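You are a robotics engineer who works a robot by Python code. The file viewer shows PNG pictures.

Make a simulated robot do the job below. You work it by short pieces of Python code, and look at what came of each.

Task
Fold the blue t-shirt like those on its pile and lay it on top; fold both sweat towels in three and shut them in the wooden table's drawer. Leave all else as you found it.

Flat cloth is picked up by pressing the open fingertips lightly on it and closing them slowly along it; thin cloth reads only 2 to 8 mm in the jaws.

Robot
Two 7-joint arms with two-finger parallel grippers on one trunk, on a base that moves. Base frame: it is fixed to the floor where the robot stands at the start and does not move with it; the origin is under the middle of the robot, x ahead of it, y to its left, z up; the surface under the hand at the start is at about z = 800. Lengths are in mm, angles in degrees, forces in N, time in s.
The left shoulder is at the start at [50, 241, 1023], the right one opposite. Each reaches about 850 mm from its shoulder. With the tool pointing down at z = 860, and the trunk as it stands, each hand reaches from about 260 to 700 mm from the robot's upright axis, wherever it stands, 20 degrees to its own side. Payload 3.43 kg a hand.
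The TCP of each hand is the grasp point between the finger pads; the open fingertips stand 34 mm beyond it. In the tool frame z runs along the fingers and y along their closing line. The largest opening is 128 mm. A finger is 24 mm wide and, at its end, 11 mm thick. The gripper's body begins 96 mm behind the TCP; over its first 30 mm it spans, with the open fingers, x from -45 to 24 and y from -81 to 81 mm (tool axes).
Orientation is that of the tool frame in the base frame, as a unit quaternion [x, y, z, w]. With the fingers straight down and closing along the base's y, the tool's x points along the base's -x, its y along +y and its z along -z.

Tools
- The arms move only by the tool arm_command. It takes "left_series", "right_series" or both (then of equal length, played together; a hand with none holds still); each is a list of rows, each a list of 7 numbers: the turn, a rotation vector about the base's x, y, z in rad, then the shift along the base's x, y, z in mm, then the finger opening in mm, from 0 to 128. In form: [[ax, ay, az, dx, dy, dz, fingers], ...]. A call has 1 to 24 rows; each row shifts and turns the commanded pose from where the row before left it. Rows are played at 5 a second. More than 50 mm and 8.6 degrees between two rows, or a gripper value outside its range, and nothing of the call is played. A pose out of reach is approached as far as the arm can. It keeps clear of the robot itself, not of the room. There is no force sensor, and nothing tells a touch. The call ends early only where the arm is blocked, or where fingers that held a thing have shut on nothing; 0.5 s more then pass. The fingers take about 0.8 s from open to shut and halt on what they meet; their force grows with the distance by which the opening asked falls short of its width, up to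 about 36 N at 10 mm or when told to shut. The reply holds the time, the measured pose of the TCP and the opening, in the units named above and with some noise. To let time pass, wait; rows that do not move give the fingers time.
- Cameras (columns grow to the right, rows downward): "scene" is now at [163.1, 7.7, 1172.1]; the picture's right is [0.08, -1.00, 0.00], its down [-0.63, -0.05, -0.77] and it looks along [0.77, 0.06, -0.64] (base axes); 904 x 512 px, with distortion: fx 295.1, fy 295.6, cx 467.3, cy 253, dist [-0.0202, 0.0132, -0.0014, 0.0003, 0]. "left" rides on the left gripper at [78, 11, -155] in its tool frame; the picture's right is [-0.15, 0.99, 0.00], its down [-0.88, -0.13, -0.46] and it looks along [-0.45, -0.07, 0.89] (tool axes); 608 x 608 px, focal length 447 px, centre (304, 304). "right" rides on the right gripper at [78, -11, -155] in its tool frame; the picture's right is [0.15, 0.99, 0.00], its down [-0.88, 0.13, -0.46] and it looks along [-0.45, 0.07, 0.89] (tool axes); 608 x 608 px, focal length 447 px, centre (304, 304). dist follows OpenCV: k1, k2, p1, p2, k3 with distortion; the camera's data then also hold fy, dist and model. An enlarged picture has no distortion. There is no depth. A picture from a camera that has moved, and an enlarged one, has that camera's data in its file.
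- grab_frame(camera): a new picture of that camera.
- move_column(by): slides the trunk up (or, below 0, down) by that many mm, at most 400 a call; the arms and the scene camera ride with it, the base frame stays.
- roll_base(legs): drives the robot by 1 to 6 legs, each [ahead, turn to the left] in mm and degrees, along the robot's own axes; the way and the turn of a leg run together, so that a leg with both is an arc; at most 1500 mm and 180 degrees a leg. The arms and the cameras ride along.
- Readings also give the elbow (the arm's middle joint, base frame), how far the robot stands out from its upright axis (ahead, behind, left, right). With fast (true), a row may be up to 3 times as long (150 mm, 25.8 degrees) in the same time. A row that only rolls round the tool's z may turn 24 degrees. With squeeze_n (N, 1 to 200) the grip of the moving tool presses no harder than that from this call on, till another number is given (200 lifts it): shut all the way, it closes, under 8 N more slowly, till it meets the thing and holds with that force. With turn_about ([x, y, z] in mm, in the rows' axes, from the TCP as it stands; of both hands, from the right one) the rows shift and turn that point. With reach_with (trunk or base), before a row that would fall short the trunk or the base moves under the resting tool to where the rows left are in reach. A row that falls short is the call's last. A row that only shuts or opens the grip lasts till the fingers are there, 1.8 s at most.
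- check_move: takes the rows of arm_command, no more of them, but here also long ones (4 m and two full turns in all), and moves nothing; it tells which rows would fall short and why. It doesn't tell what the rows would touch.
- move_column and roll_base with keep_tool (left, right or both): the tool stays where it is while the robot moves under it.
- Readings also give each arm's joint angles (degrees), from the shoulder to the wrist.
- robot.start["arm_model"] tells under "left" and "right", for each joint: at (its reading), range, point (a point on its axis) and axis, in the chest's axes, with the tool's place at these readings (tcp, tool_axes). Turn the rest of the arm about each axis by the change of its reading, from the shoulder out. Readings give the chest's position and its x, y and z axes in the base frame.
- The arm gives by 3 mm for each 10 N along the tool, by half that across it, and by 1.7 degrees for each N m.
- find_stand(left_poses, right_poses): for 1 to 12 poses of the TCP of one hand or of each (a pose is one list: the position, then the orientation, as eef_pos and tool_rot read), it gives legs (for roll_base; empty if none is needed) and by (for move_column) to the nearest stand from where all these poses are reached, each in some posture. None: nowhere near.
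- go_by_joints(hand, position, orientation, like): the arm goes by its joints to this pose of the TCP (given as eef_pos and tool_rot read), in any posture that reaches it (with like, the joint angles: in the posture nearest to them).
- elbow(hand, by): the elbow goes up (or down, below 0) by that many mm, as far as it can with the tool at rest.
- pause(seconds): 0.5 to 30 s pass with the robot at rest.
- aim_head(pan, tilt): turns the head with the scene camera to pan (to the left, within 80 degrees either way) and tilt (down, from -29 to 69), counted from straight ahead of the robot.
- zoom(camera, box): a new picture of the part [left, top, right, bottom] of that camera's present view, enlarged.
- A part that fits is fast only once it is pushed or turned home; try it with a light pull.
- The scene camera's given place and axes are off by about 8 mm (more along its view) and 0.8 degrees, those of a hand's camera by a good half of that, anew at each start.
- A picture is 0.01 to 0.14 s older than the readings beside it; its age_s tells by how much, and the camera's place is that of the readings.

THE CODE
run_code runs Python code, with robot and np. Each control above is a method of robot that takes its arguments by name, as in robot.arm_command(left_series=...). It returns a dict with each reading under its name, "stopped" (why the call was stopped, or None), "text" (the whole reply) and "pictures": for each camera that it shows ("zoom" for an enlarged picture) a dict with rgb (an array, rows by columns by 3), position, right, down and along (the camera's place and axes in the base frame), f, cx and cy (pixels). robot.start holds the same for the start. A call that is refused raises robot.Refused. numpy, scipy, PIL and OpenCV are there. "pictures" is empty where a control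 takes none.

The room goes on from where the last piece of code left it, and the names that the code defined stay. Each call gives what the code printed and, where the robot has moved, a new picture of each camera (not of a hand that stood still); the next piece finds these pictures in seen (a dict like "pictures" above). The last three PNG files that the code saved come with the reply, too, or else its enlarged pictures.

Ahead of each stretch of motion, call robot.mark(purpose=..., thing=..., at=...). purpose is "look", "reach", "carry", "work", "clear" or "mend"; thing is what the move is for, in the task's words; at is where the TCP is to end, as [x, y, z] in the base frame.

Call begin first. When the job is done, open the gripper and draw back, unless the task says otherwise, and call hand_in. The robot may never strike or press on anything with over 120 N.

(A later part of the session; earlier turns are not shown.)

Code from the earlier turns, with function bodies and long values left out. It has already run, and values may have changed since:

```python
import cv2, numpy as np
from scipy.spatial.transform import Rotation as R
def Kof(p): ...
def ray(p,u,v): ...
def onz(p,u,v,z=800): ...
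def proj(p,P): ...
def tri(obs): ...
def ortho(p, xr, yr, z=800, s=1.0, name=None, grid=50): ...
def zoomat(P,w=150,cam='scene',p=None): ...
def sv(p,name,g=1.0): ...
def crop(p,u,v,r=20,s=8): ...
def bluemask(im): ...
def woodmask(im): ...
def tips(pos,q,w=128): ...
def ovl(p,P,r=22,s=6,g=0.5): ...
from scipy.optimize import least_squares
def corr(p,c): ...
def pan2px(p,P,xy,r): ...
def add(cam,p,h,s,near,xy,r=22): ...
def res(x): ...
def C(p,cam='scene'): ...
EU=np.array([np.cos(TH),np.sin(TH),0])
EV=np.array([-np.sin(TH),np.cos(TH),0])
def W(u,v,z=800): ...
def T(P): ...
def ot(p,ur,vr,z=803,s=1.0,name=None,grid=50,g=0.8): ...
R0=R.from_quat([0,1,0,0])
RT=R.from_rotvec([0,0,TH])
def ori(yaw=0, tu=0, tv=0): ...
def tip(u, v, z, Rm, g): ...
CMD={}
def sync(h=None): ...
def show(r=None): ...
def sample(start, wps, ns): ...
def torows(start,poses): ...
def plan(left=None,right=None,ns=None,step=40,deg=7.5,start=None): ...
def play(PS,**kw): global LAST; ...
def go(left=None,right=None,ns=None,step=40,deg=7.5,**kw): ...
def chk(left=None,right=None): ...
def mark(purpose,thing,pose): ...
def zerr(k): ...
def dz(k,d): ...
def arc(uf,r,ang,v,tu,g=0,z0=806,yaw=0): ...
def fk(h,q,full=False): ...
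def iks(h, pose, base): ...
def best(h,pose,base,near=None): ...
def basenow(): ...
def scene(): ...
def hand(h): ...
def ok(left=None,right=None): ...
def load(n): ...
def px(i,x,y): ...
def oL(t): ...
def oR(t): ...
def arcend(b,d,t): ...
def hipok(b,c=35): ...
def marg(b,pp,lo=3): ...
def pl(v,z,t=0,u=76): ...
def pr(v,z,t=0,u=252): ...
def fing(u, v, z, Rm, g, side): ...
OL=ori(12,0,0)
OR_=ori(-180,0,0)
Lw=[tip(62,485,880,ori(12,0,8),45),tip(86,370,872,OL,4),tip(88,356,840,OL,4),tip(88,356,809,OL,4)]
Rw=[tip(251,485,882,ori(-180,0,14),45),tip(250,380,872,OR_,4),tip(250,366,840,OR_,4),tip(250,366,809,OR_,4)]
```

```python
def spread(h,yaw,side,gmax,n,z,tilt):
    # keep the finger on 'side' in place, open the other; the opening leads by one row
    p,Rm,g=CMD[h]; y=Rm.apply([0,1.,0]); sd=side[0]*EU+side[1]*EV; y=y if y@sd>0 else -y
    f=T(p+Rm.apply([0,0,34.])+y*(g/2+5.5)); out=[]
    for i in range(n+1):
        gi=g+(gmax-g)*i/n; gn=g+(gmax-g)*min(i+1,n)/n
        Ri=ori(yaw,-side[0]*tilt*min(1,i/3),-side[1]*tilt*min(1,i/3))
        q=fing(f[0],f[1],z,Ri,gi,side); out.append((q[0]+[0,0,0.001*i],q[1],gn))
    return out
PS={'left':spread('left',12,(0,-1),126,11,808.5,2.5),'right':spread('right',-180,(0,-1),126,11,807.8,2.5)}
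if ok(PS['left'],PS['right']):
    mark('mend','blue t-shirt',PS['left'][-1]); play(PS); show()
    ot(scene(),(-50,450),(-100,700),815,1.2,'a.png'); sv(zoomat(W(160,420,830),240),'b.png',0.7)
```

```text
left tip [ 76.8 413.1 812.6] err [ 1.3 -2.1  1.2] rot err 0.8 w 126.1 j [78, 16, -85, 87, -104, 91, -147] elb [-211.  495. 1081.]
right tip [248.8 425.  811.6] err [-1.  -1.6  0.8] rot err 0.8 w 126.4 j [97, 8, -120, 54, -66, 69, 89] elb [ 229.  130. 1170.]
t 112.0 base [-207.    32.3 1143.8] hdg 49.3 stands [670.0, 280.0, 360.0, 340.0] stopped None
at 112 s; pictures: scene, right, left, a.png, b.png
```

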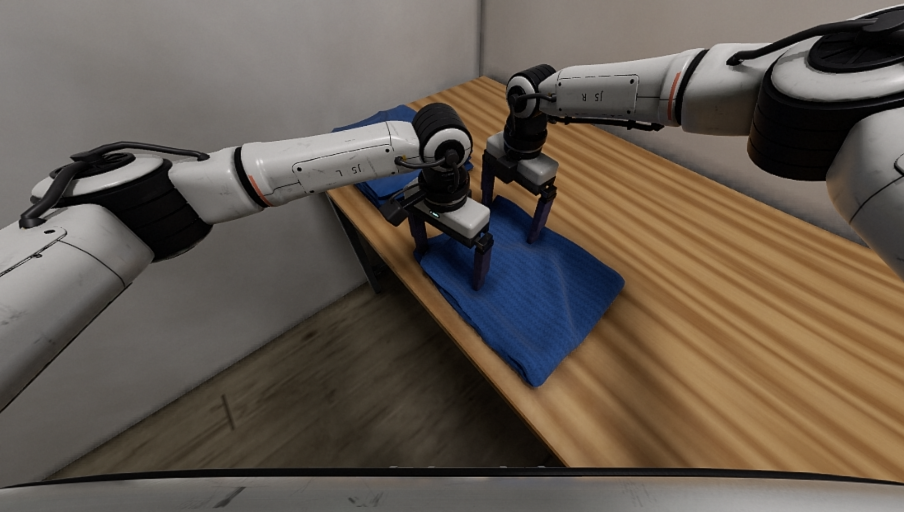

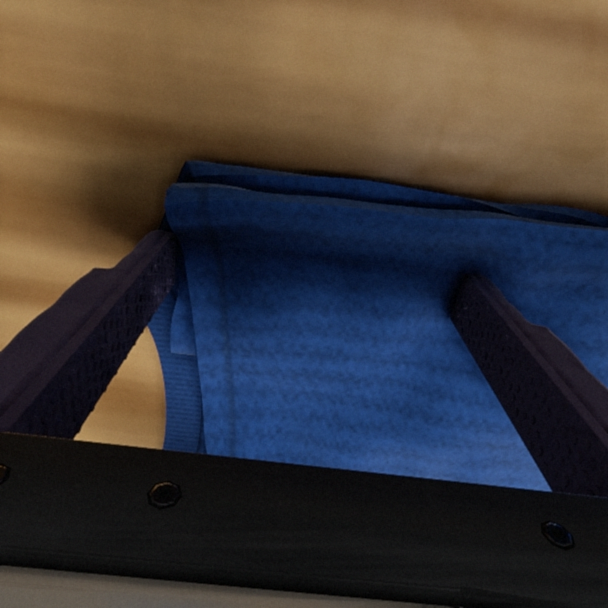

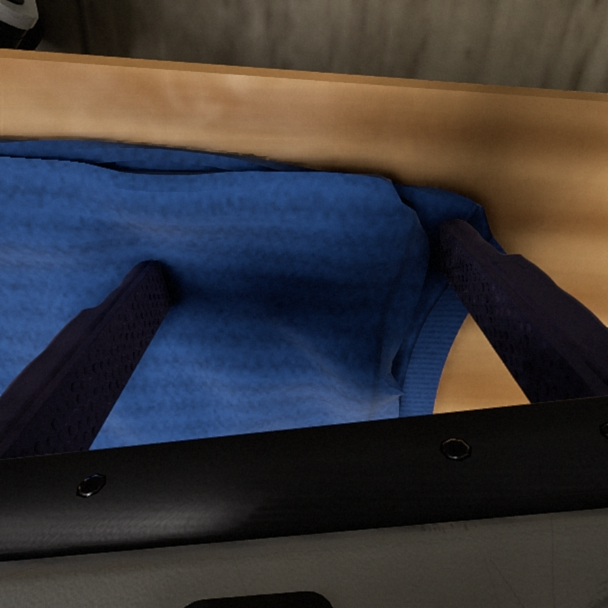

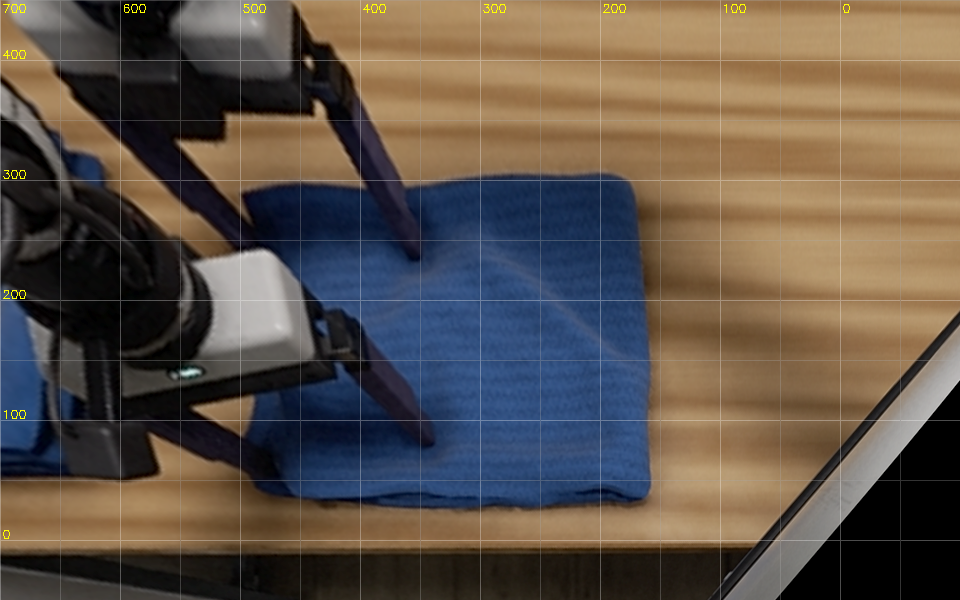

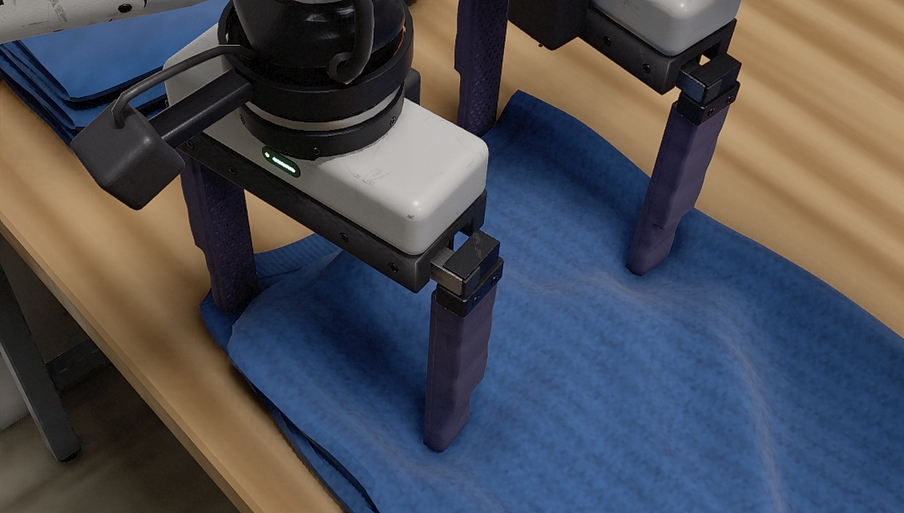

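```python
p=scene()
print('wall foot',T(onz(p,370,287,0)),T(onz(p,60,467,0)),T(onz(p,200,385,0)))
b=basenow()
def rotpose(rel,yaw,a,z,c0=(163,328),c1=(117,335),g=126):
    f=(a/90)**1.6; c=np.array(c0)*(1-f)+np.array(c1)*f; t=np.radians(a)
    q=c+np.array([[np.cos(t),-np.sin(t)],[np.sin(t),np.cos(t)]])@np.array(rel)
    return tip(q[0],q[1],z,ori(yaw+a),g)
rl=(-37,82); rr=(39,-84)
for a in (0,30,60,90): print(a,best('left',rotpose(rl,112,a,809),b),best('right',rotpose(rr,-236,a,809),b))
```

```text
wall foot [  25.  1056.3   -0. ] [-1140.   1106.6     0. ] [-737.3 1094.7    0. ]
0 (29, [83, 6, -92, 71, -95, 85, -53], [-167, 470, 1107], 521) (7, [54, 37, -57, 109, -115, 107, 165], [279, -36, 1000], 389)
30 (35, [90, 12, -102, 87, -89, 78, -12], [-192, 490, 1141], 470) (37, [95, 37, -109, 98, -88, 74, 135], [307, -3, 1162], 431)
60 (37, [91, 14, -102, 99, -91, 78, 28], [-200, 495, 1143], 427) (39, [92, 29, -105, 87, -87, 76, 102], [293, 38, 1150], 471)
90 (35, [90, 12, -101, 105, -93, 79, 66], [-190, 489, 1138], 404) (40, [93, 18, -107, 77, -84, 75, 72], [264, 89, 1153], 504)
at 112 s; pictures: none, as the robot has not moved
```

```python
def up(h,d): p=CMD[h]; return (p[0]+[0,0,d],p[1],p[2])
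Lw=[up('left',45),rotpose(rl,112,0,860),rotpose(rl,112,0,809)]
Rw=[up('right',45),rotpose(rr,-232,0,860),rotpose(rr,-232,0,809)]
if ok(Lw,Rw):
    mark('reach','blue t-shirt',Lw[-1]); go(Lw,Rw,ns=[2,6,3],deg=8.4)
```

```text
left tip [126.  409.4 809.8] err [ 0.1 -0.7  0.8] rot err 0.2 w 125.7 j [75, 5, -79, 70, -107, 94, -54] elb [-168.  462. 1067.]
right tip [200.8 244.2 809.9] err [-1.3 -0.1  0.9] rot err 0.5 w 126.1 j [114, 32, -133, 109, -78, 57, 167] elb [ 289.    4. 1240.]
t 116.0 base [-207.3   32.2 1143.2] hdg 49.3 stands [580.0, 280.0, 320.0, 470.0] stopped None
at 116 s; pictures: scene, right, left
```

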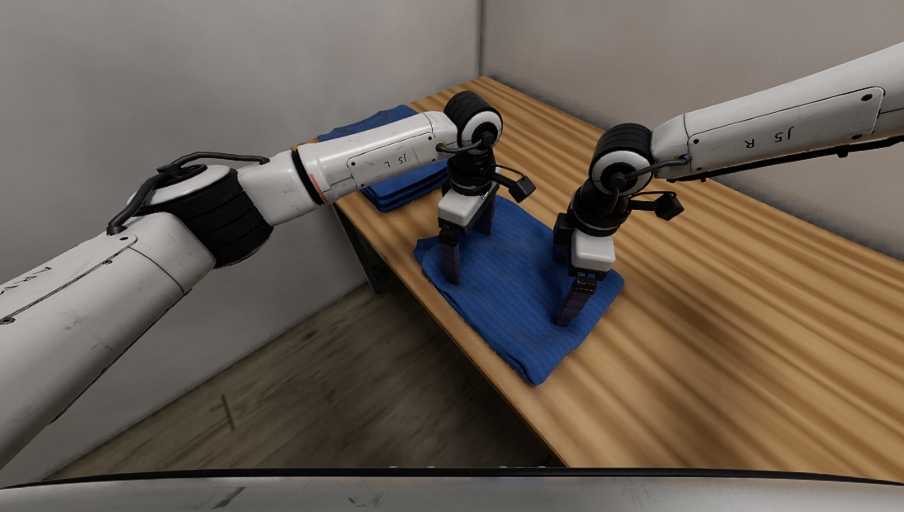

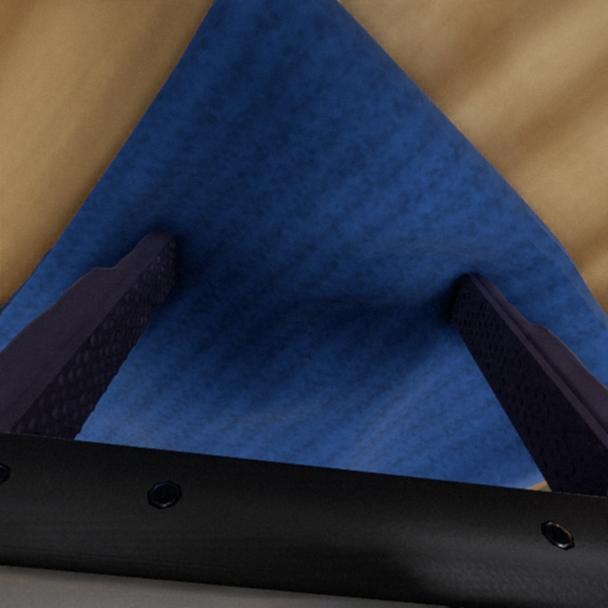

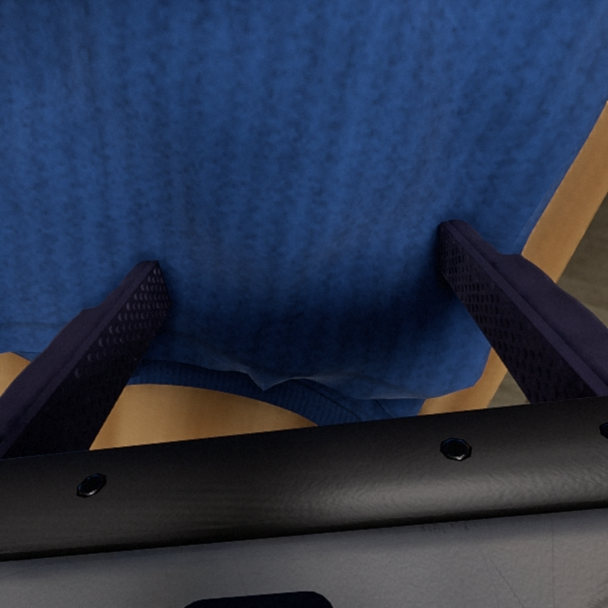

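```python
A_=np.linspace(0,35,8)
PS={'left':[rotpose(rl,112,a,807.5) for a in A_],'right':[rotpose(rr,-232,a,807.5) for a in A_]}
if ok(PS['left'],PS['right']):
    mark('work','blue t-shirt',rotpose(rl,112,90,807.5)); play(PS); show()
    ot(scene(),(-100,450),(0,700),812,1.3,'a.png')
```

```text
left tip [ 76.2 375.6 809.1] err [0.6 0.2 1.6] rot err 0.3 w 125.7 j [69, 12, -76, 89, -110, 98, -10] elb [-205.  478. 1040.]
right tip [232.4 283.3 809.1] err [-0.5 -0.1  1.6] rot err 0.5 w 126.1 j [106, 32, -124, 97, -78, 63, 124] elb [ 294.   18. 1208.]
t 118.1 base [-207.1   32.3 1143.4] hdg 49.3 stands [560.0, 280.0, 350.0, 460.0] stopped None
at 118 s; pictures: scene, right, left, a.png
```

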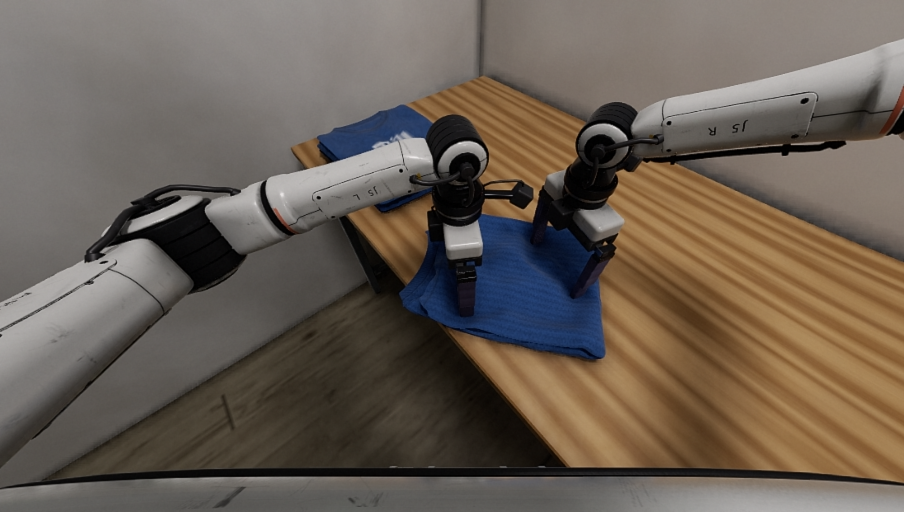

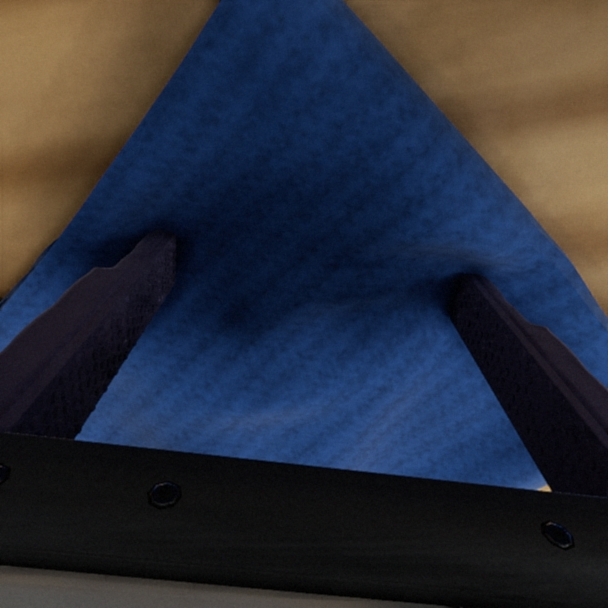

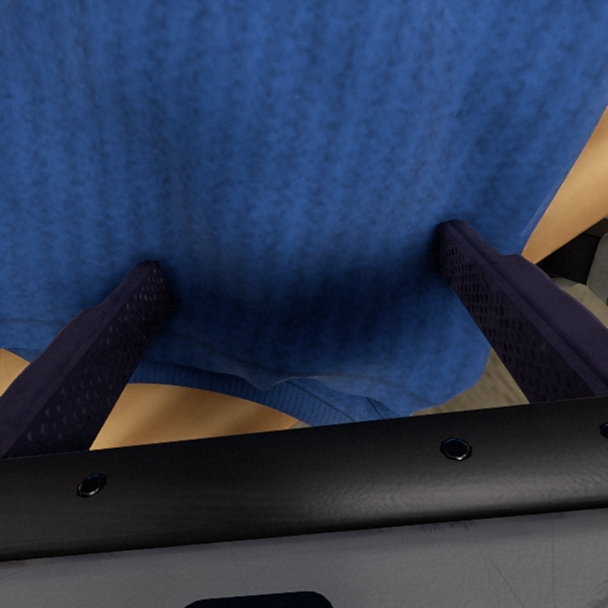

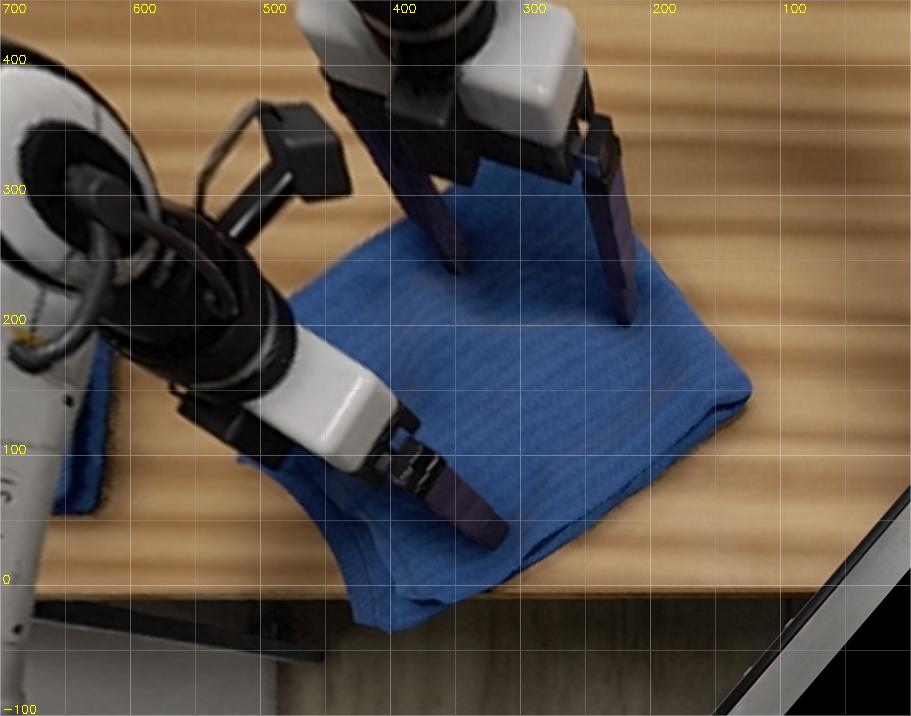

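```python
def rotpose2(rel,yaw,a,z,g=126):
    f=(a/90)**1.6; c=np.array((163,328))*(1-f)+np.array((117,335))*f; c[0]-=23*max(0,(a-55)/35)**1.5; t=np.radians(a)
    q=c+np.array([[np.cos(t),-np.sin(t)],[np.sin(t),np.cos(t)]])@np.array(rel)
    return tip(q[0],q[1],z,ori(yaw+a),g)
A_=np.linspace(40,90,11)
PS={'left':[rotpose2(rl,112,a,807.5) for a in A_],'right':[rotpose2(rr,-232,a,807.5) for a in A_]}
if ok(PS['left'],PS['right']):
    mark('work','blue t-shirt',PS['left'][-1]); play(PS); show()
    ot(scene(),(-150,400),(0,700),812,1.3,'a.png')
```

```text
left tip [ 13.5 297.9 808.6] err [ 1.2 -0.1  1.1] rot err 0.5 w 125.7 j [69, 16, -81, 110, -109, 99, 64] elb [-220.  485. 1036.]
right tip [178.  374.4 809.3] err [0.1 0.1 1.8] rot err 0.5 w 126.1 j [99, 15, -116, 80, -77, 69, 72] elb [ 253.  101. 1182.]
t 120.9 base [-206.9   32.5 1143.4] hdg 49.3 stands [610.0, 280.0, 360.0, 380.0] stopped None
at 121 s; pictures: scene, right, left, a.png
```

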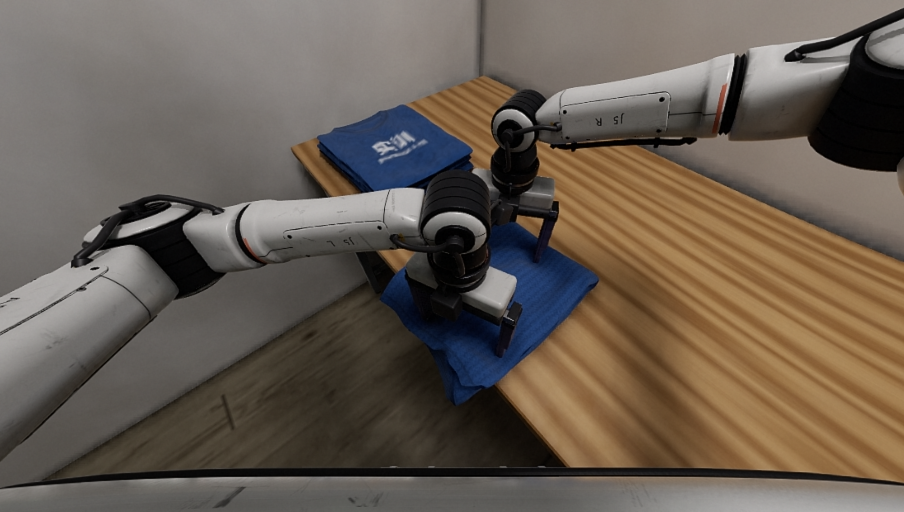

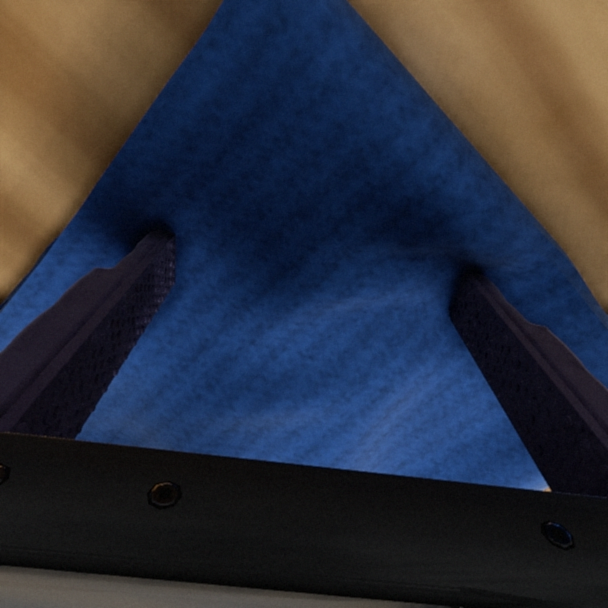

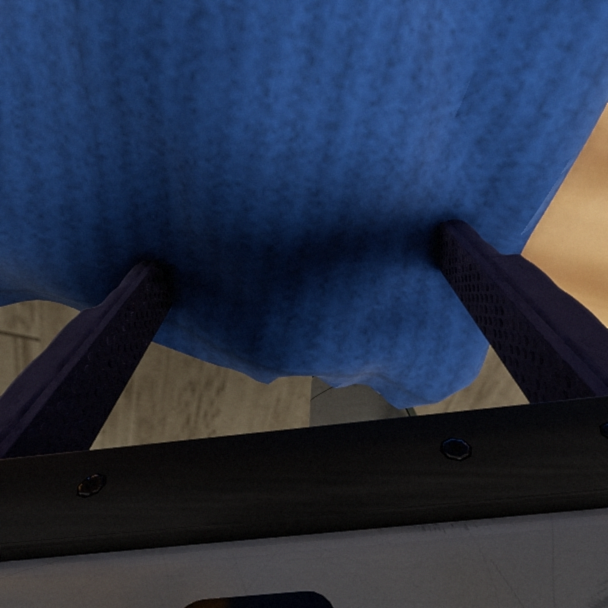

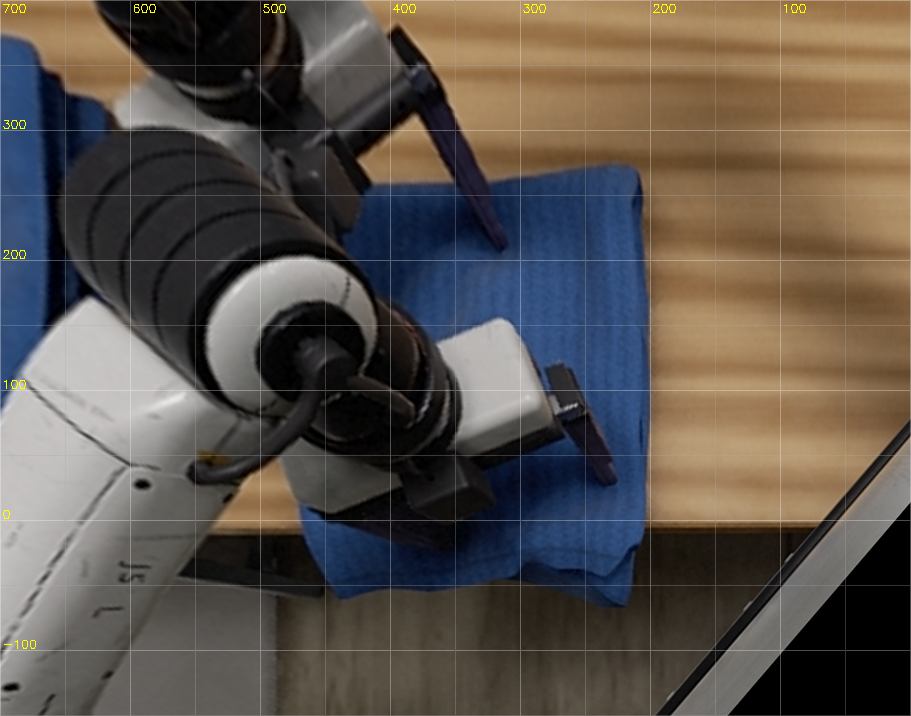

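```python
Lw=[up('left',45),tip(20,400,930,ori(160,12,12),100),tip(-10,440,965,ori(139,20,22),90)]
Rw=[up('right',45),tip(190,300,930,ori(-185,12,12),100),tip(190,270,965,ori(-221,20,22),90)]
for nm,b in (('grip',(-480,335,1143,0)),('grip',(-520,335,1143,0)),('grip',(-500,335,1050,0))):
    print(b,best('left',tip(-12,430,800,ori(90,90),90),b),best('right',tip(-12,240,800,ori(90,90),90),b))
    print('   up',best('left',tip(20,430,1170,ori(90,35),90),b),best('right',tip(20,240,1170,ori(90,35),90),b))
if ok(Lw,Rw):
    mark('clear','blue t-shirt',Lw[-1]); go(Lw,Rw,ns=[2,4,3],deg=8.4)
    mark('look','floor behind the robot',Lw[-1]); robot.aim_head(pan=80,tilt=45)
```

```text
(-480, 335, 1143, 0) (39, [-12, 17, -46, 105, 88, 48, 7], [-481, 651, 846], 401) (16, [-28, -7, -22, 105, 51, 21, -156], [-558, 138, 863], 401)
   up (31, [138, 29, -100, 103, -79, 84, -18], [-241, 708, 1351], 412) (15, [155, 23, -121, 103, -65, 68, 157], [-298, -12, 1404], 412)
(-520, 335, 1143, 0) (43, [1, 21, -55, 101, 99, 55, 7], [-455, 671, 848], 418) (18, [49, 25, -116, 101, 133, 97, -153], [-256, -20, 948], 418)
   up (32, [138, 26, -104, 95, -79, 80, -23], [-273, 694, 1352], 442) (19, [151, 21, -122, 95, -66, 68, 153], [-316, 0, 1396], 442)
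(-500, 335, 1050, 0) (23, [-21, 1, -31, 121, 103, 30, -26], [-544, 570, 754], 335) (19, [-23, -4, -28, 121, 102, 25, 152], [-556, 124, 760], 335)
   up (25, [144, 22, -101, 82, -72, 90, -32], [-276, 675, 1287], 487) (24, [144, 22, -101, 82, -72, 90, 148], [-276, -5, 1287], 487)
left tip [ -9.9 439.7 964.3] err [ 0.2 -0.3 -0.6] rot err 0.2 w 91.7 j [96, 38, -84, 132, -110, 95, 1] elb [-326.  535. 1173.]
right tip [189.5 270.1 964.5] err [-0.4  0.1 -0.4] rot err 0.2 w 89.1 j [78, 40, -64, 133, -116, 108, 172] elb [ 309.  -20. 1099.]
t 125.5 base [-206.7   32.9 1144.7] hdg 49.3 stands [490.0, 280.0, 480.0, 490.0] stopped None
at 127 s; pictures: scene, right, left
```

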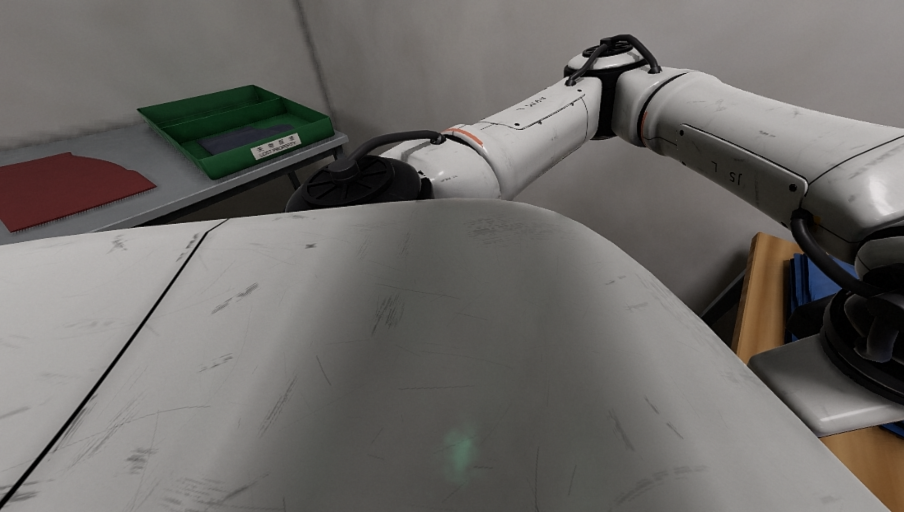

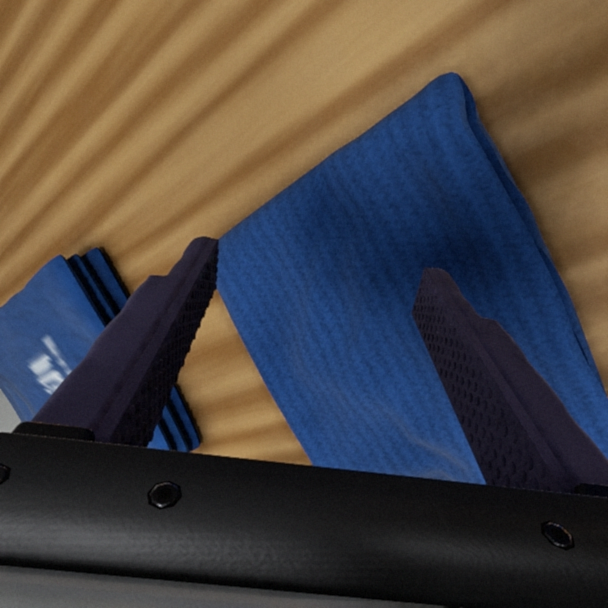

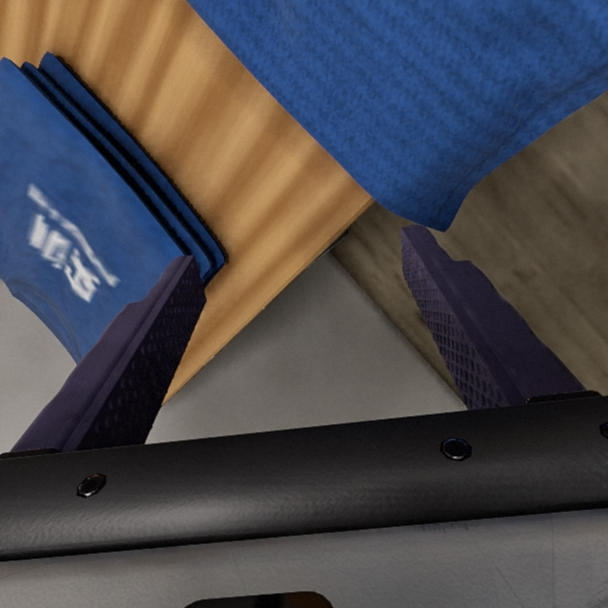

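```python
p=C(seen['scene'])
for z in (750,800,850): print(z,T(onz(p,347,137,z)),T(onz(p,200,196,z)),T(onz(p,100,225,z)))
def hp(h,u,v,z,yaw,pitch,g):
    # pitch: 90 = fingers level along the packet's length, 0 = straight down; yaw turns the whole grip about the vertical
    toe=R.from_rotvec([np.radians(-22),0,0]) if h=='left' else R.identity()
    Rm=RT*R.from_rotvec([0,0,np.radians(yaw)])*R.from_rotvec([0,np.radians(-pitch),0])*toe*R.from_rotvec([0,0,np.radians(90 if h=='left' else -90)])*R0
    return tip(u,v,z,Rm,g)
def pair(cu,cv,z,yaw,pitch,g,hs=95):
    d=np.array([-np.sin(np.radians(yaw)),np.cos(np.radians(yaw))])*hs
    return hp('left',cu+d[0],cv+d[1],z,yaw,pitch,g),hp('right',cu-d[0],cv-d[1],z,yaw,pitch,g)
def pb(P,b): print(np.round(b),best('left',P[0],b),best('right',P[1],b))
for b in ((-480,335,1143,0),(-520,335,1143,0),(-500,300,1143,8)):
    pb(pair(-12,335,800,0,90,90),b); pb(pair(-90,335,800,0,90,90),b); pb(pair(60,335,1170,0,35,0),b)
for b in ((-215,500,1143,60),(-215,540,1143,55),(-215,540,1143,45)):
    pb(pair(193,625,1170,90,20,0),b); pb(pair(193,780,1080,90,10,0),b); pb(pair(193,905,875,90,0,0),b)
```

```text
750 [-1388.   780.   750.] [-1378.6   222.    750. ] [-1427.4    -7.5   750. ]
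800 [-1277.5   721.1   800. ] [-1269.    215.5   800. ] [-1313.2     7.6   800. ]
850 [-1167.    662.2   850. ] [-1159.4   209.    850. ] [-1199.     22.7   850. ]
[-480  335 1143    0] (34, [-21, 20, -26, 110, -127, -12, -135], [-518, 677, 862], 384) (39, [12, 29, -77, 105, 106, 75, 10], [-367, -40, 870], 401)
[-480  335 1143    0] (28, [-33, 25, -28, 116, -133, -20, -132], [-573, 696, 895], 357) (33, [3, 31, -80, 111, 96, 80, 9], [-412, -48, 867], 379)
[-480  335 1143    0] (43, [125, 43, -92, 101, -78, 70, -35], [-234, 774, 1281], 419) (32, [138, 26, -104, 95, -79, 80, -23], [-233, -24, 1352], 442)
[-520  335 1143    0] (39, [-15, 17, -23, 105, 47, 7, 52], [-529, 660, 850], 403) (43, [17, 28, -75, 101, 110, 71, 11], [-384, -33, 873], 418)
[-520  335 1143    0] (31, [-26, 24, -28, 113, -126, -16, -137], [-582, 692, 877], 369) (35, [8, 30, -78, 109, 102, 78, 10], [-429, -45, 868], 389)
[-520  335 1143    0] (46, [122, 39, -92, 92, -78, 69, -40], [-256, 757, 1278], 453) (36, [134, 23, -105, 86, -81, 79, -29], [-256, -9, 1343], 473)
[-500  300 1143    8] (40, [-12, 19, -26, 104, -3, 6, 104], [-541, 632, 850], 409) (40, [4, 25, -65, 104, 102, 73, 7], [-375, -41, 855], 407)
[-500  300 1143    8] (31, [-31, 10, -14, 113, 128, -16, -37], [-629, 577, 870], 372) (35, [-5, 25, -69, 109, 93, 79, 7], [-420, -49, 855], 388)
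[-500  300 1143    8] (48, [122, 35, -93, 89, -73, 67, -47], [-283, 737, 1284], 463) (31, [139, 28, -108, 95, -80, 82, -19], [-212, -34, 1353], 441)
[-215  500 1143   60] (7, [161, -16, -90, 81, -47, 76, 33], [-261, 692, 1420], 491) (5, [158, 77, -110, 105, -62, 110, -85], [297, 309, 1223], 404)
[-215  500 1143   60] (26, [125, 3, -90, 95, -75, 76, 33], [-266, 882, 1320], 442) (26, [138, 51, -121, 90, -62, 89, -86], [291, 437, 1292], 458)
[-215  500 1143   60] (38, [88, 15, -90, 89, -98, 68, 15], [-299, 958, 1131], 464) (34, [101, 26, -113, 58, -72, 80, -91], [263, 609, 1190], 552)
[-215  540 1143   55] (5, [165, -18, -90, 79, -45, 78, 38], [-246, 716, 1421], 496) (6, [164, 76, -117, 105, -59, 108, -89], [274, 302, 1231], 404)
[-215  540 1143   55] (26, [129, 3, -90, 100, -74, 75, 42], [-243, 917, 1337], 423) (26, [137, 50, -118, 93, -62, 89, -87], [284, 438, 1291], 450)
[-215  540 1143   55] (43, [86, 20, -89, 100, -103, 71, 26], [-284, 1013, 1124], 424) (35, [101, 26, -111, 64, -74, 80, -90], [270, 608, 1190], 539)
[-215  540 1143   45] (10, [159, -13, -90, 84, -51, 83, 47], [-211, 757, 1420], 482) (18, [152, 63, -115, 99, -55, 97, -97], [237, 274, 1280], 428)
[-215  540 1143   45] (36, [129, 13, -91, 108, -75, 79, 49], [-216, 949, 1336], 393) (30, [132, 34, -117, 82, -56, 84, -94], [249, 437, 1313], 487)
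[-215  540 1143   45] (34, [76, 32, -76, 110, -111, 80, 31], [-268, 1039, 1080], 382) (29, [95, 6, -104, 43, -77, 85, -99], [220, 613, 1167], 582)
at 127 s; pictures: none, as the robot has not moved
```

```python
def endof(b,legs):
    for d,t in legs: b=arcend(b,d,t)
    return b
b=basenow()
f=lambda x: np.array(endof(b,[[-20,x[0]],[x[1],0],[-70,5-b[3]-x[0]]]))[:2]-[-515,320]
s=least_squares(f,[-95,-330]); legs=[[-20,float(s.x[0])],[float(s.x[1]),0],[-70,float(5-b[3]-s.x[0])]]; print(legs,np.round(endof(b,legs)))
mark('reach','blue t-shirt',pair(-12,335,800,0,90,90)[0])
robot.aim_head(pan=0,tilt=42)
LAST=robot.roll_base(legs=legs); sync(); show()
```

```text
[[-20, -98.26782405899175], [-347.3402267161309, 0], [-70, 53.94269710485461]] [-515.  320. 1145.    5.]
left tip [-77.6 471.7 964. ] err [0. 0. 0.] rot err 0.0 w 91.7 j [96, 38, -84, 132, -110, 95, 1] elb [-231.  764. 1173.]
right tip [-59.5 210.8 963.9] err [0. 0. 0.] rot err 0.0 w 89.1 j [77, 40, -64, 134, -116, 108, 172] elb [-183.  -79. 1098.]
t 138.4 base [-505.8  327.  1144.7] hdg 3.8 stands [490.0, 280.0, 480.0, 500.0] stopped None
at 138 s; pictures: scene, right, left
```

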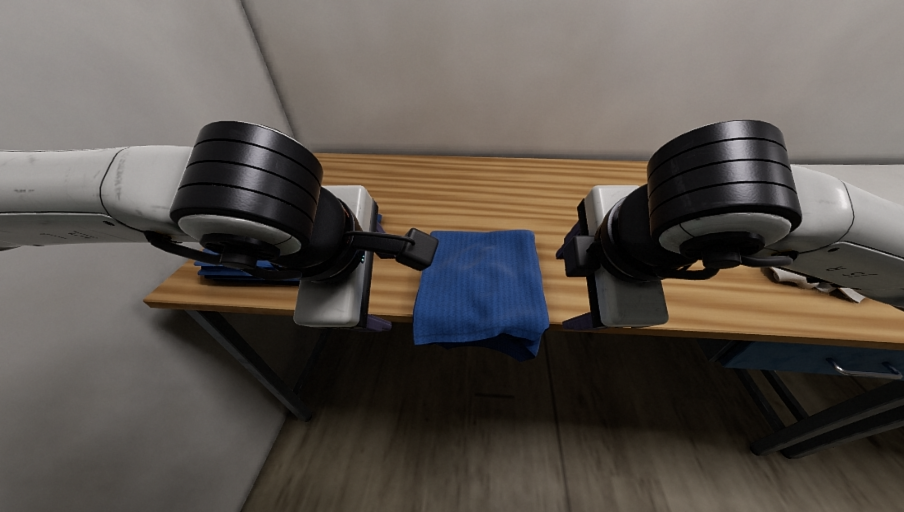

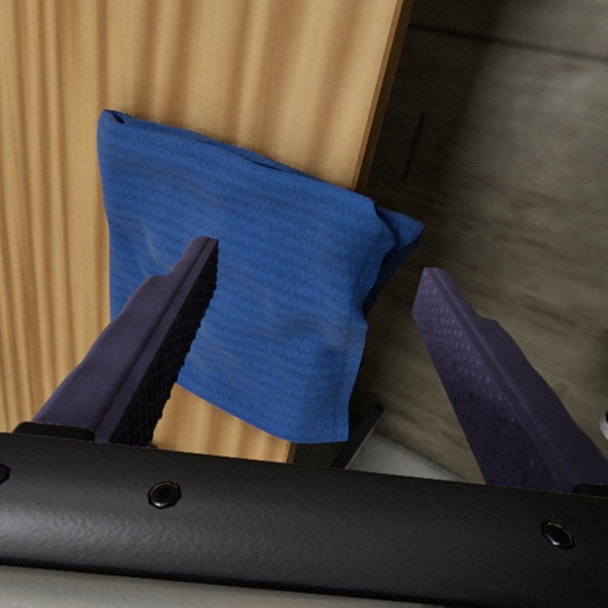

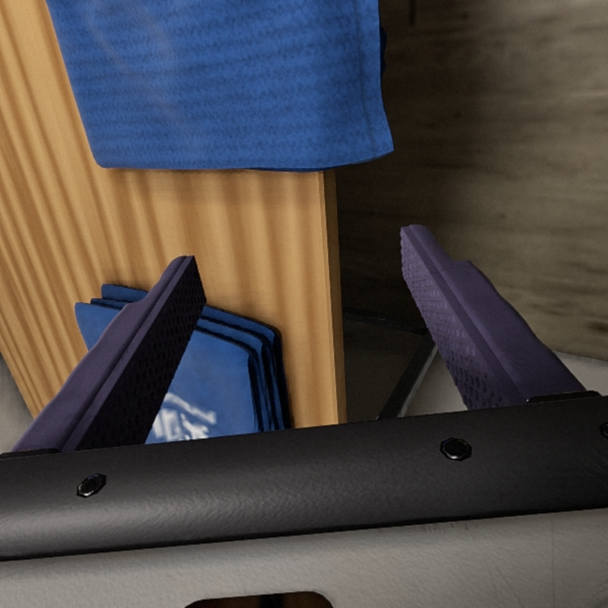

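```python
A=dict(seen); Zs=C(zoomat(W(-20,335,790),190)); sv(Zs,'a.png',0.6)
ot(C(A['scene']),(-150,400),(100,700),800,1.3,'b.png')
hr=C(A['right'],'right'); hl=C(A['left'],'left'); sc=C(A['scene'])
for nm,o in (('left hem corner',[(sc,414,345),(hr,347,441),(hl,393,152)]),('collar tip',[(sc,535,359),(hr,424,228)]),('right hem',[(sc,541,338),(hr,388,232)]),('far right',[(sc,533,231),(hr,102,112)]),('far left',[(sc,431,232),(hl,100,164)])):
    X,rr=tri(o); print(nm,T(X),rr)
print('edge',T(onz(hl,323,200,800)),T(onz(hl,333,400,800)),T(onz(hr,360,170,800)),T(onz(hr,400,20,800)))
```

```text
left hem corner [-58.7 457.2 784.2] [0.4 0.1 0.3]
collar tip [-60.3 228.1 765.2] [2.2 2.2]
right hem [-47.8 224.6 819.5] [3. 3.]
far right [250.6 209.7 827.3] [1.5 1.5]
far left [228.2 464.7 829.5] [1.8 1.8]
edge [ -4.2 493.1 800. ] [  0.  708.9 800. ] [ -4.7 194.3 800. ] [ -5.7  95.3 800. ]
at 138 s; pictures: a.png, b.png
```

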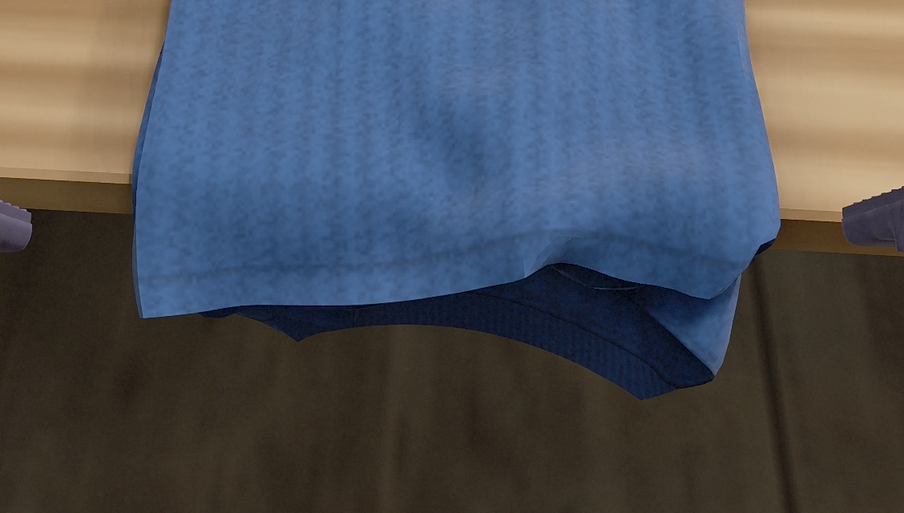

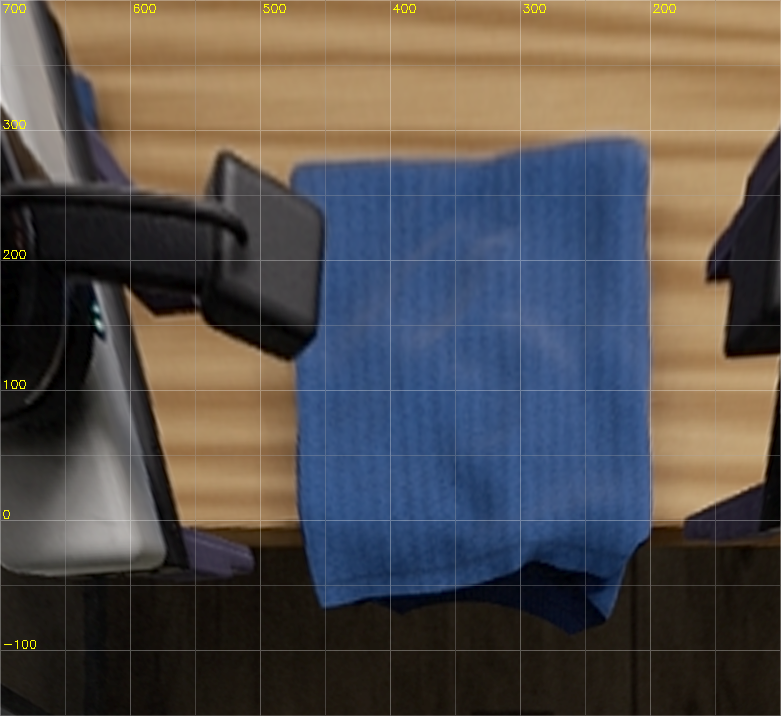

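```python
P1=pair(-105,337,788,0,90,114)
Lw=[tip(-105,455,890,ori(90,55),105),P1[0]]
Rw=[tip(-105,215,890,ori(180,58),105),P1[1]]
if ok(Lw,Rw):
    mark('reach','blue t-shirt',pair(-12,337,800,0,90,90)[0]); go(Lw,Rw,deg=8.4)
```

```text
CHECK: left hand would fall short: row 1, 2 (row 1: joint 4 at its end (1 is at the shoulder); short by 43.0 mm and 11.0 degrees; another posture of the arm reaches the last pose; with reach_with the robot looks for a place from which the rows are in reach)
right hand would fall short: row 1, 2 (row 1: joint 4 at its end (1 is at the shoulder); short by 51.0 mm and 44.0 degrees; no clear posture reaches the last pose from here; it does with the base -100.0 mm ahead and 0.0 to the left and the trunk moved by -150.0; it does with the tool turned by [2.0, 21.0, 21.0] degrees about the base axes; with reach_with the robot looks for a place from which the rows are in reach)
at 138 s; pictures: scene
```

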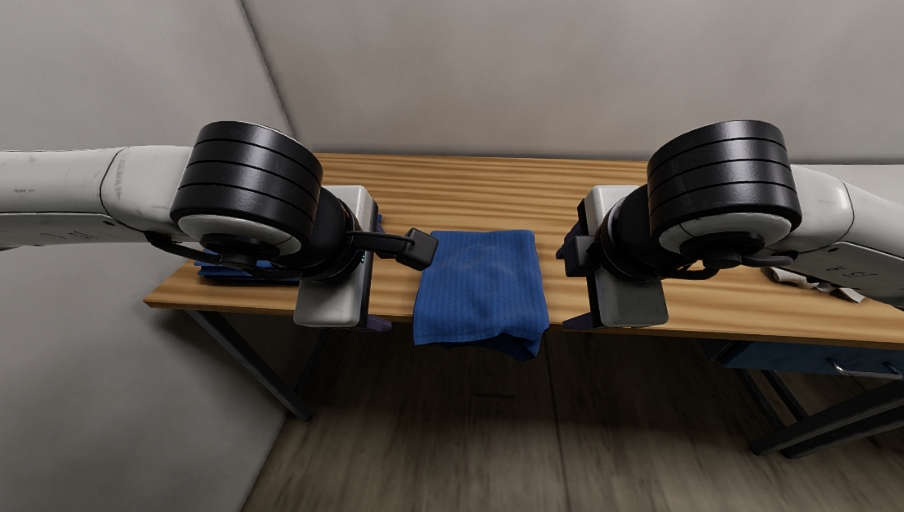

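```python
TOE={'left':25,'right':25}; CAMS={'left':90,'right':-90}
def hp(h,u,v,z,yaw,pitch,g,toe=None):
    s=-1 if h=='left' else 1; toe=TOE[h] if toe is None else toe
    Rm=RT*R.from_rotvec([0,0,np.radians(yaw)])*R.from_rotvec([0,np.radians(-pitch),0])*R.from_rotvec([np.radians(s*toe),0,0])*R.from_rotvec([0,0,np.radians(CAMS[h])])*R0
    return tip(u,v,z,Rm,g)
def dp(h,poses,base,q0=None,jump=22):
    # best worst-case joint margin of a continuous joint path through the poses
    prev=None; tr=[]
    for i,po in enumerate(poses):
        bb=base[i] if isinstance(base,list) else base
        q,m,E,d=iks(h,po,bb)
        k=(m>-3)&(q[:,1]<110) if len(q) else []
        if not np.any(k): return -99,i,None
        q=q[k];m=m[k]
        if prev is None:
            val=m if q0 is None else np.where(np.abs(q-q0).max(1)<30,m,-999); arg=None
        else:
            D=np.abs(q[:,None,:]-prev[0][None,:,:]).max(2); S=np.where(D<jump,prev[1][None,:]-1e-3*D,-999); arg=S.argmax(1); val=np.minimum(S.max(1),m)
        if val.max()<-50: return -98,i,None
        prev=(q,val); tr.append((q,arg))
    j=prev[1].argmax(); Q=[]
    for q,arg in tr[::-1]:
        Q.append(q[j]); 
        if arg is not None: j=arg[j]
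    return round(prev[1].max()),None,np.array(Q[::-1]).round().astype(int)
b=basenow()
for zt in (1143,1000,900):
 for pitch in (90,72):
  for tl,tr_,cl,cr in ((25,25,90,-90),(25,25,90,90),(25,10,90,-90),(25,25,-90,90)):
    TOE.update(left=tl,right=tr_); CAMS.update(left=cl,right=cr)
    seq=[pair(-105,337,788,0,pitch,0),pair(-12,337,800,0,pitch,0),pair(10,337,950,0,60,0),pair(40,337,1170,0,35,0)]
    res_=[]
    for i,h in enumerate(('left','right')):
        ps=[seq[0][i]]+sample(seq[0][i],[s_[i] for s_ in seq[1:]],[3,8,8]); bb=(b[0],b[1],zt,b[3])
        r=dp(h,ps,bb); res_.append((r[0],r[1],None if r[2] is None else (r[2][3].tolist(),r[2][-1].tolist())))
    print(zt,pitch,(tl,tr_,cl,cr),res_)
```

```text
1143 90 (25, 25, 90, -90) [(11, None, ([-12, 22, -27, 104, 27, 7, 77], [85, 25, -37, 96, 73, -102, 138])), (5, None, ([-20, 19, -21, 108, 37, 9, 63], [82, 28, -30, 103, 70, -109, 143]))]
1143 90 (25, 25, 90, 90) [(11, None, ([-12, 22, -27, 104, 27, 7, 77], [85, 25, -37, 96, 73, -102, 138])), (5, None, ([-23, 8, -11, 108, -51, 10, -37], [82, 28, -30, 103, 70, -109, -37]))]
1143 90 (25, 10, 90, -90) [(11, None, ([-12, 22, -27, 104, 27, 7, 77], [85, 25, -37, 96, 73, -102, 138])), (-98, 16, None)]
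1143 90 (25, 25, -90, 90) [(11, None, ([-16, 13, -19, 104, -51, 9, -33], [85, 25, -37, 96, 73, -102, -42])), (5, None, ([-23, 8, -11, 108, -51, 10, -37], [82, 28, -30, 103, 70, -109, -37]))]
1143 72 (25, 25, 90, -90) [(11, None, ([-5, 31, -32, 117, -4, -23, 125], [85, 25, -37, 96, 73, -102, 138])), (5, None, ([-12, 33, -29, 121, -20, -25, 141], [82, 28, -30, 103, 70, -109, 143]))]
1143 72 (25, 25, 90, 90) [(11, None, ([-5, 31, -32, 117, -4, -23, 125], [85, 25, -37, 96, 73, -102, 138])), (5, None, ([-12, 33, -29, 121, -20, -25, -39], [82, 28, -30, 103, 70, -109, -37]))]
1143 72 (25, 10, 90, -90) [(11, None, ([-5, 31, -32, 117, -4, -23, 125], [85, 25, -37, 96, 73, -102, 138])), (5, None, ([-9, 25, -39, 122, -43, -47, 152], [98, 29, -52, 100, 73, -109, 153]))]
1143 72 (25, 25, -90, 90) [(11, None, ([-5, 31, -32, 117, -4, -23, -55], [85, 25, -37, 96, 73, -102, -42])), (5, None, ([-12, 33, -29, 121, -20, -25, -39], [82, 28, -30, 103, 70, -109, -37]))]
1000 90 (25, 25, 90, -90) [(4, None, ([-8, 26, -24, 130, -2, -21, 111], [108, 15, -36, 69, 75, -110, 131])), (-1, None, ([-14, 30, -23, 134, -26, -24, 135], [111, 26, -43, 76, 82, -108, 138]))]
1000 90 (25, 25, 90, 90) [(4, None, ([-8, 26, -24, 130, -2, -21, 111], [108, 15, -36, 69, 75, -110, 131])), (-1, None, ([-14, 30, -23, 134, -26, -24, -45], [111, 26, -43, 76, 82, -108, -42]))]
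1000 90 (25, 10, 90, -90) [(4, None, ([-8, 26, -24, 130, -2, -21, 111], [108, 15, -36, 69, 75, -110, 131])), (-1, None, ([10, 39, -59, 133, -55, -64, 166], [128, 24, -71, 72, 91, -104, 142]))]
1000 90 (25, 25, -90, 90) [(4, None, ([-8, 26, -24, 130, -2, -21, -69], [108, 15, -36, 69, 75, -110, -49])), (-1, None, ([-14, 30, -23, 134, -26, -24, -45], [111, 26, -43, 76, 82, -108, -42]))]
1000 72 (25, 25, 90, -90) [(-99, 0, None), (-99, 0, None)]
1000 72 (25, 25, 90, 90) [(-99, 0, None), (-99, 0, None)]
1000 72 (25, 10, 90, -90) [(-99, 0, None), (-99, 0, None)]
1000 72 (25, 25, -90, 90) [(-99, 0, None), (-99, 0, None)]
900 90 (25, 25, 90, -90) [(-99, 0, None), (-99, 0, None)]
900 90 (25, 25, 90, 90) [(-99, 0, None), (-99, 0, None)]
900 90 (25, 10, 90, -90) [(-99, 0, None), (-99, 0, None)]
900 90 (25, 25, -90, 90) [(-99, 0, None), (-99, 0, None)]
900 72 (25, 25, 90, -90) [(-99, 0, None), (-99, 0, None)]
900 72 (25, 25, 90, 90) [(-99, 0, None), (-99, 0, None)]
900 72 (25, 10, 90, -90) [(-99, 0, None), (-99, 0, None)]
900 72 (25, 25, -90, 90) [(-99, 0, None), (-99, 0, None)]
at 138 s; pictures: none, as the robot has not moved
```

```python
def seqs(pitch,mid_z=800,mid_p=45):
    Lw=[hp('left',-115,440,mid_z+60,0,30,110),hp('left',-115,432,mid_z,0,mid_p,110)]
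    Rw=[tip(-115,215,mid_z+60,ori(170,28,18),110),hp('right',-115,242,mid_z,0,mid_p,110)]
    for P in (pair(-105,337,788,0,pitch,114),pair(10,337,790,0,pitch,114),pair(-12,337,805,0,pitch,0),pair(0,337,880,0,pitch-12,0),pair(20,337,1000,0,55,0),pair(50,337,1170,0,40,0)):
        Lw.append(P[0]);Rw.append(P[1])
    return Lw,Rw
for pitch in (85,75):
  for toe in (20,30,40):
    TOE.update(left=toe,right=toe); CAMS.update(left=90,right=-90)
    print('==',pitch,toe); print(ok(*seqs(pitch)))
```

```text
== 85 20
CHECK: left hand would fall short: row 2, 3, 4, 5, 6, 7 (row 2: joint 5 at its end (1 is at the shoulder); short by 18.0 mm and 4.0 degrees; another posture of the arm reaches the last pose; with reach_with the robot looks for a place from which the rows are in reach)
right hand would fall short: row 1, 2, 3, 4, 5, 6, 7 (row 1: joint 4 at its end (1 is at the shoulder); short by 57.0 mm and 35.0 degrees; another posture of the arm reaches the last pose; with reach_with the robot looks for a place from which the rows are in reach)
False
== 85 30
CHECK: right hand would fall short: row 1, 2, 3, 4, 5, 6, 7 (row 1: joint 4 at its end (1 is at the shoulder); short by 57.0 mm and 35.0 degrees; another posture of the arm reaches the last pose; with reach_with the robot looks for a place from which the rows are in reach)
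False
== 85 40
CHECK: right hand would fall short: row 1, 2, 3, 4, 5, 6, 7 (row 1: joint 4 at its end (1 is at the shoulder); short by 57.0 mm and 35.0 degrees; another posture of the arm reaches the last pose; with reach_with the robot looks for a place from which the rows are in reach)
False
== 75 20
CHECK: left hand would fall short: row 2, 3, 4, 5, 6, 7 (row 2: joint 5 at its end (1 is at the shoulder); short by 18.0 mm and 4.0 degrees; another posture of the arm reaches the last pose; with reach_with the robot looks for a place from which the rows are in reach)
right hand would fall short: row 1, 2, 3, 4, 5, 6, 7 (row 1: joint 4 at its end (1 is at the shoulder); short by 57.0 mm and 35.0 degrees; another posture of the arm reaches the last pose; with reach_with the robot looks for a place from which the rows are in reach)
False
== 75 30
CHECK: right hand would fall short: row 1, 2, 3, 4, 5, 6, 7 (row 1: joint 4 at its end (1 is at the shoulder); short by 57.0 mm and 35.0 degrees; another posture of the arm reaches the last pose; with reach_with the robot looks for a place from which the rows are in reach)
False
== 75 40
CHECK: right hand would fall short: row 1, 2, 3, 4, 5, 6, 7 (row 1: joint 4 at its end (1 is at the shoulder); short by 57.0 mm and 35.0 degrees; another posture of the arm reaches the last pose; with reach_with the robot looks for a place from which the rows are in reach)
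False
at 138 s; pictures: scene
```

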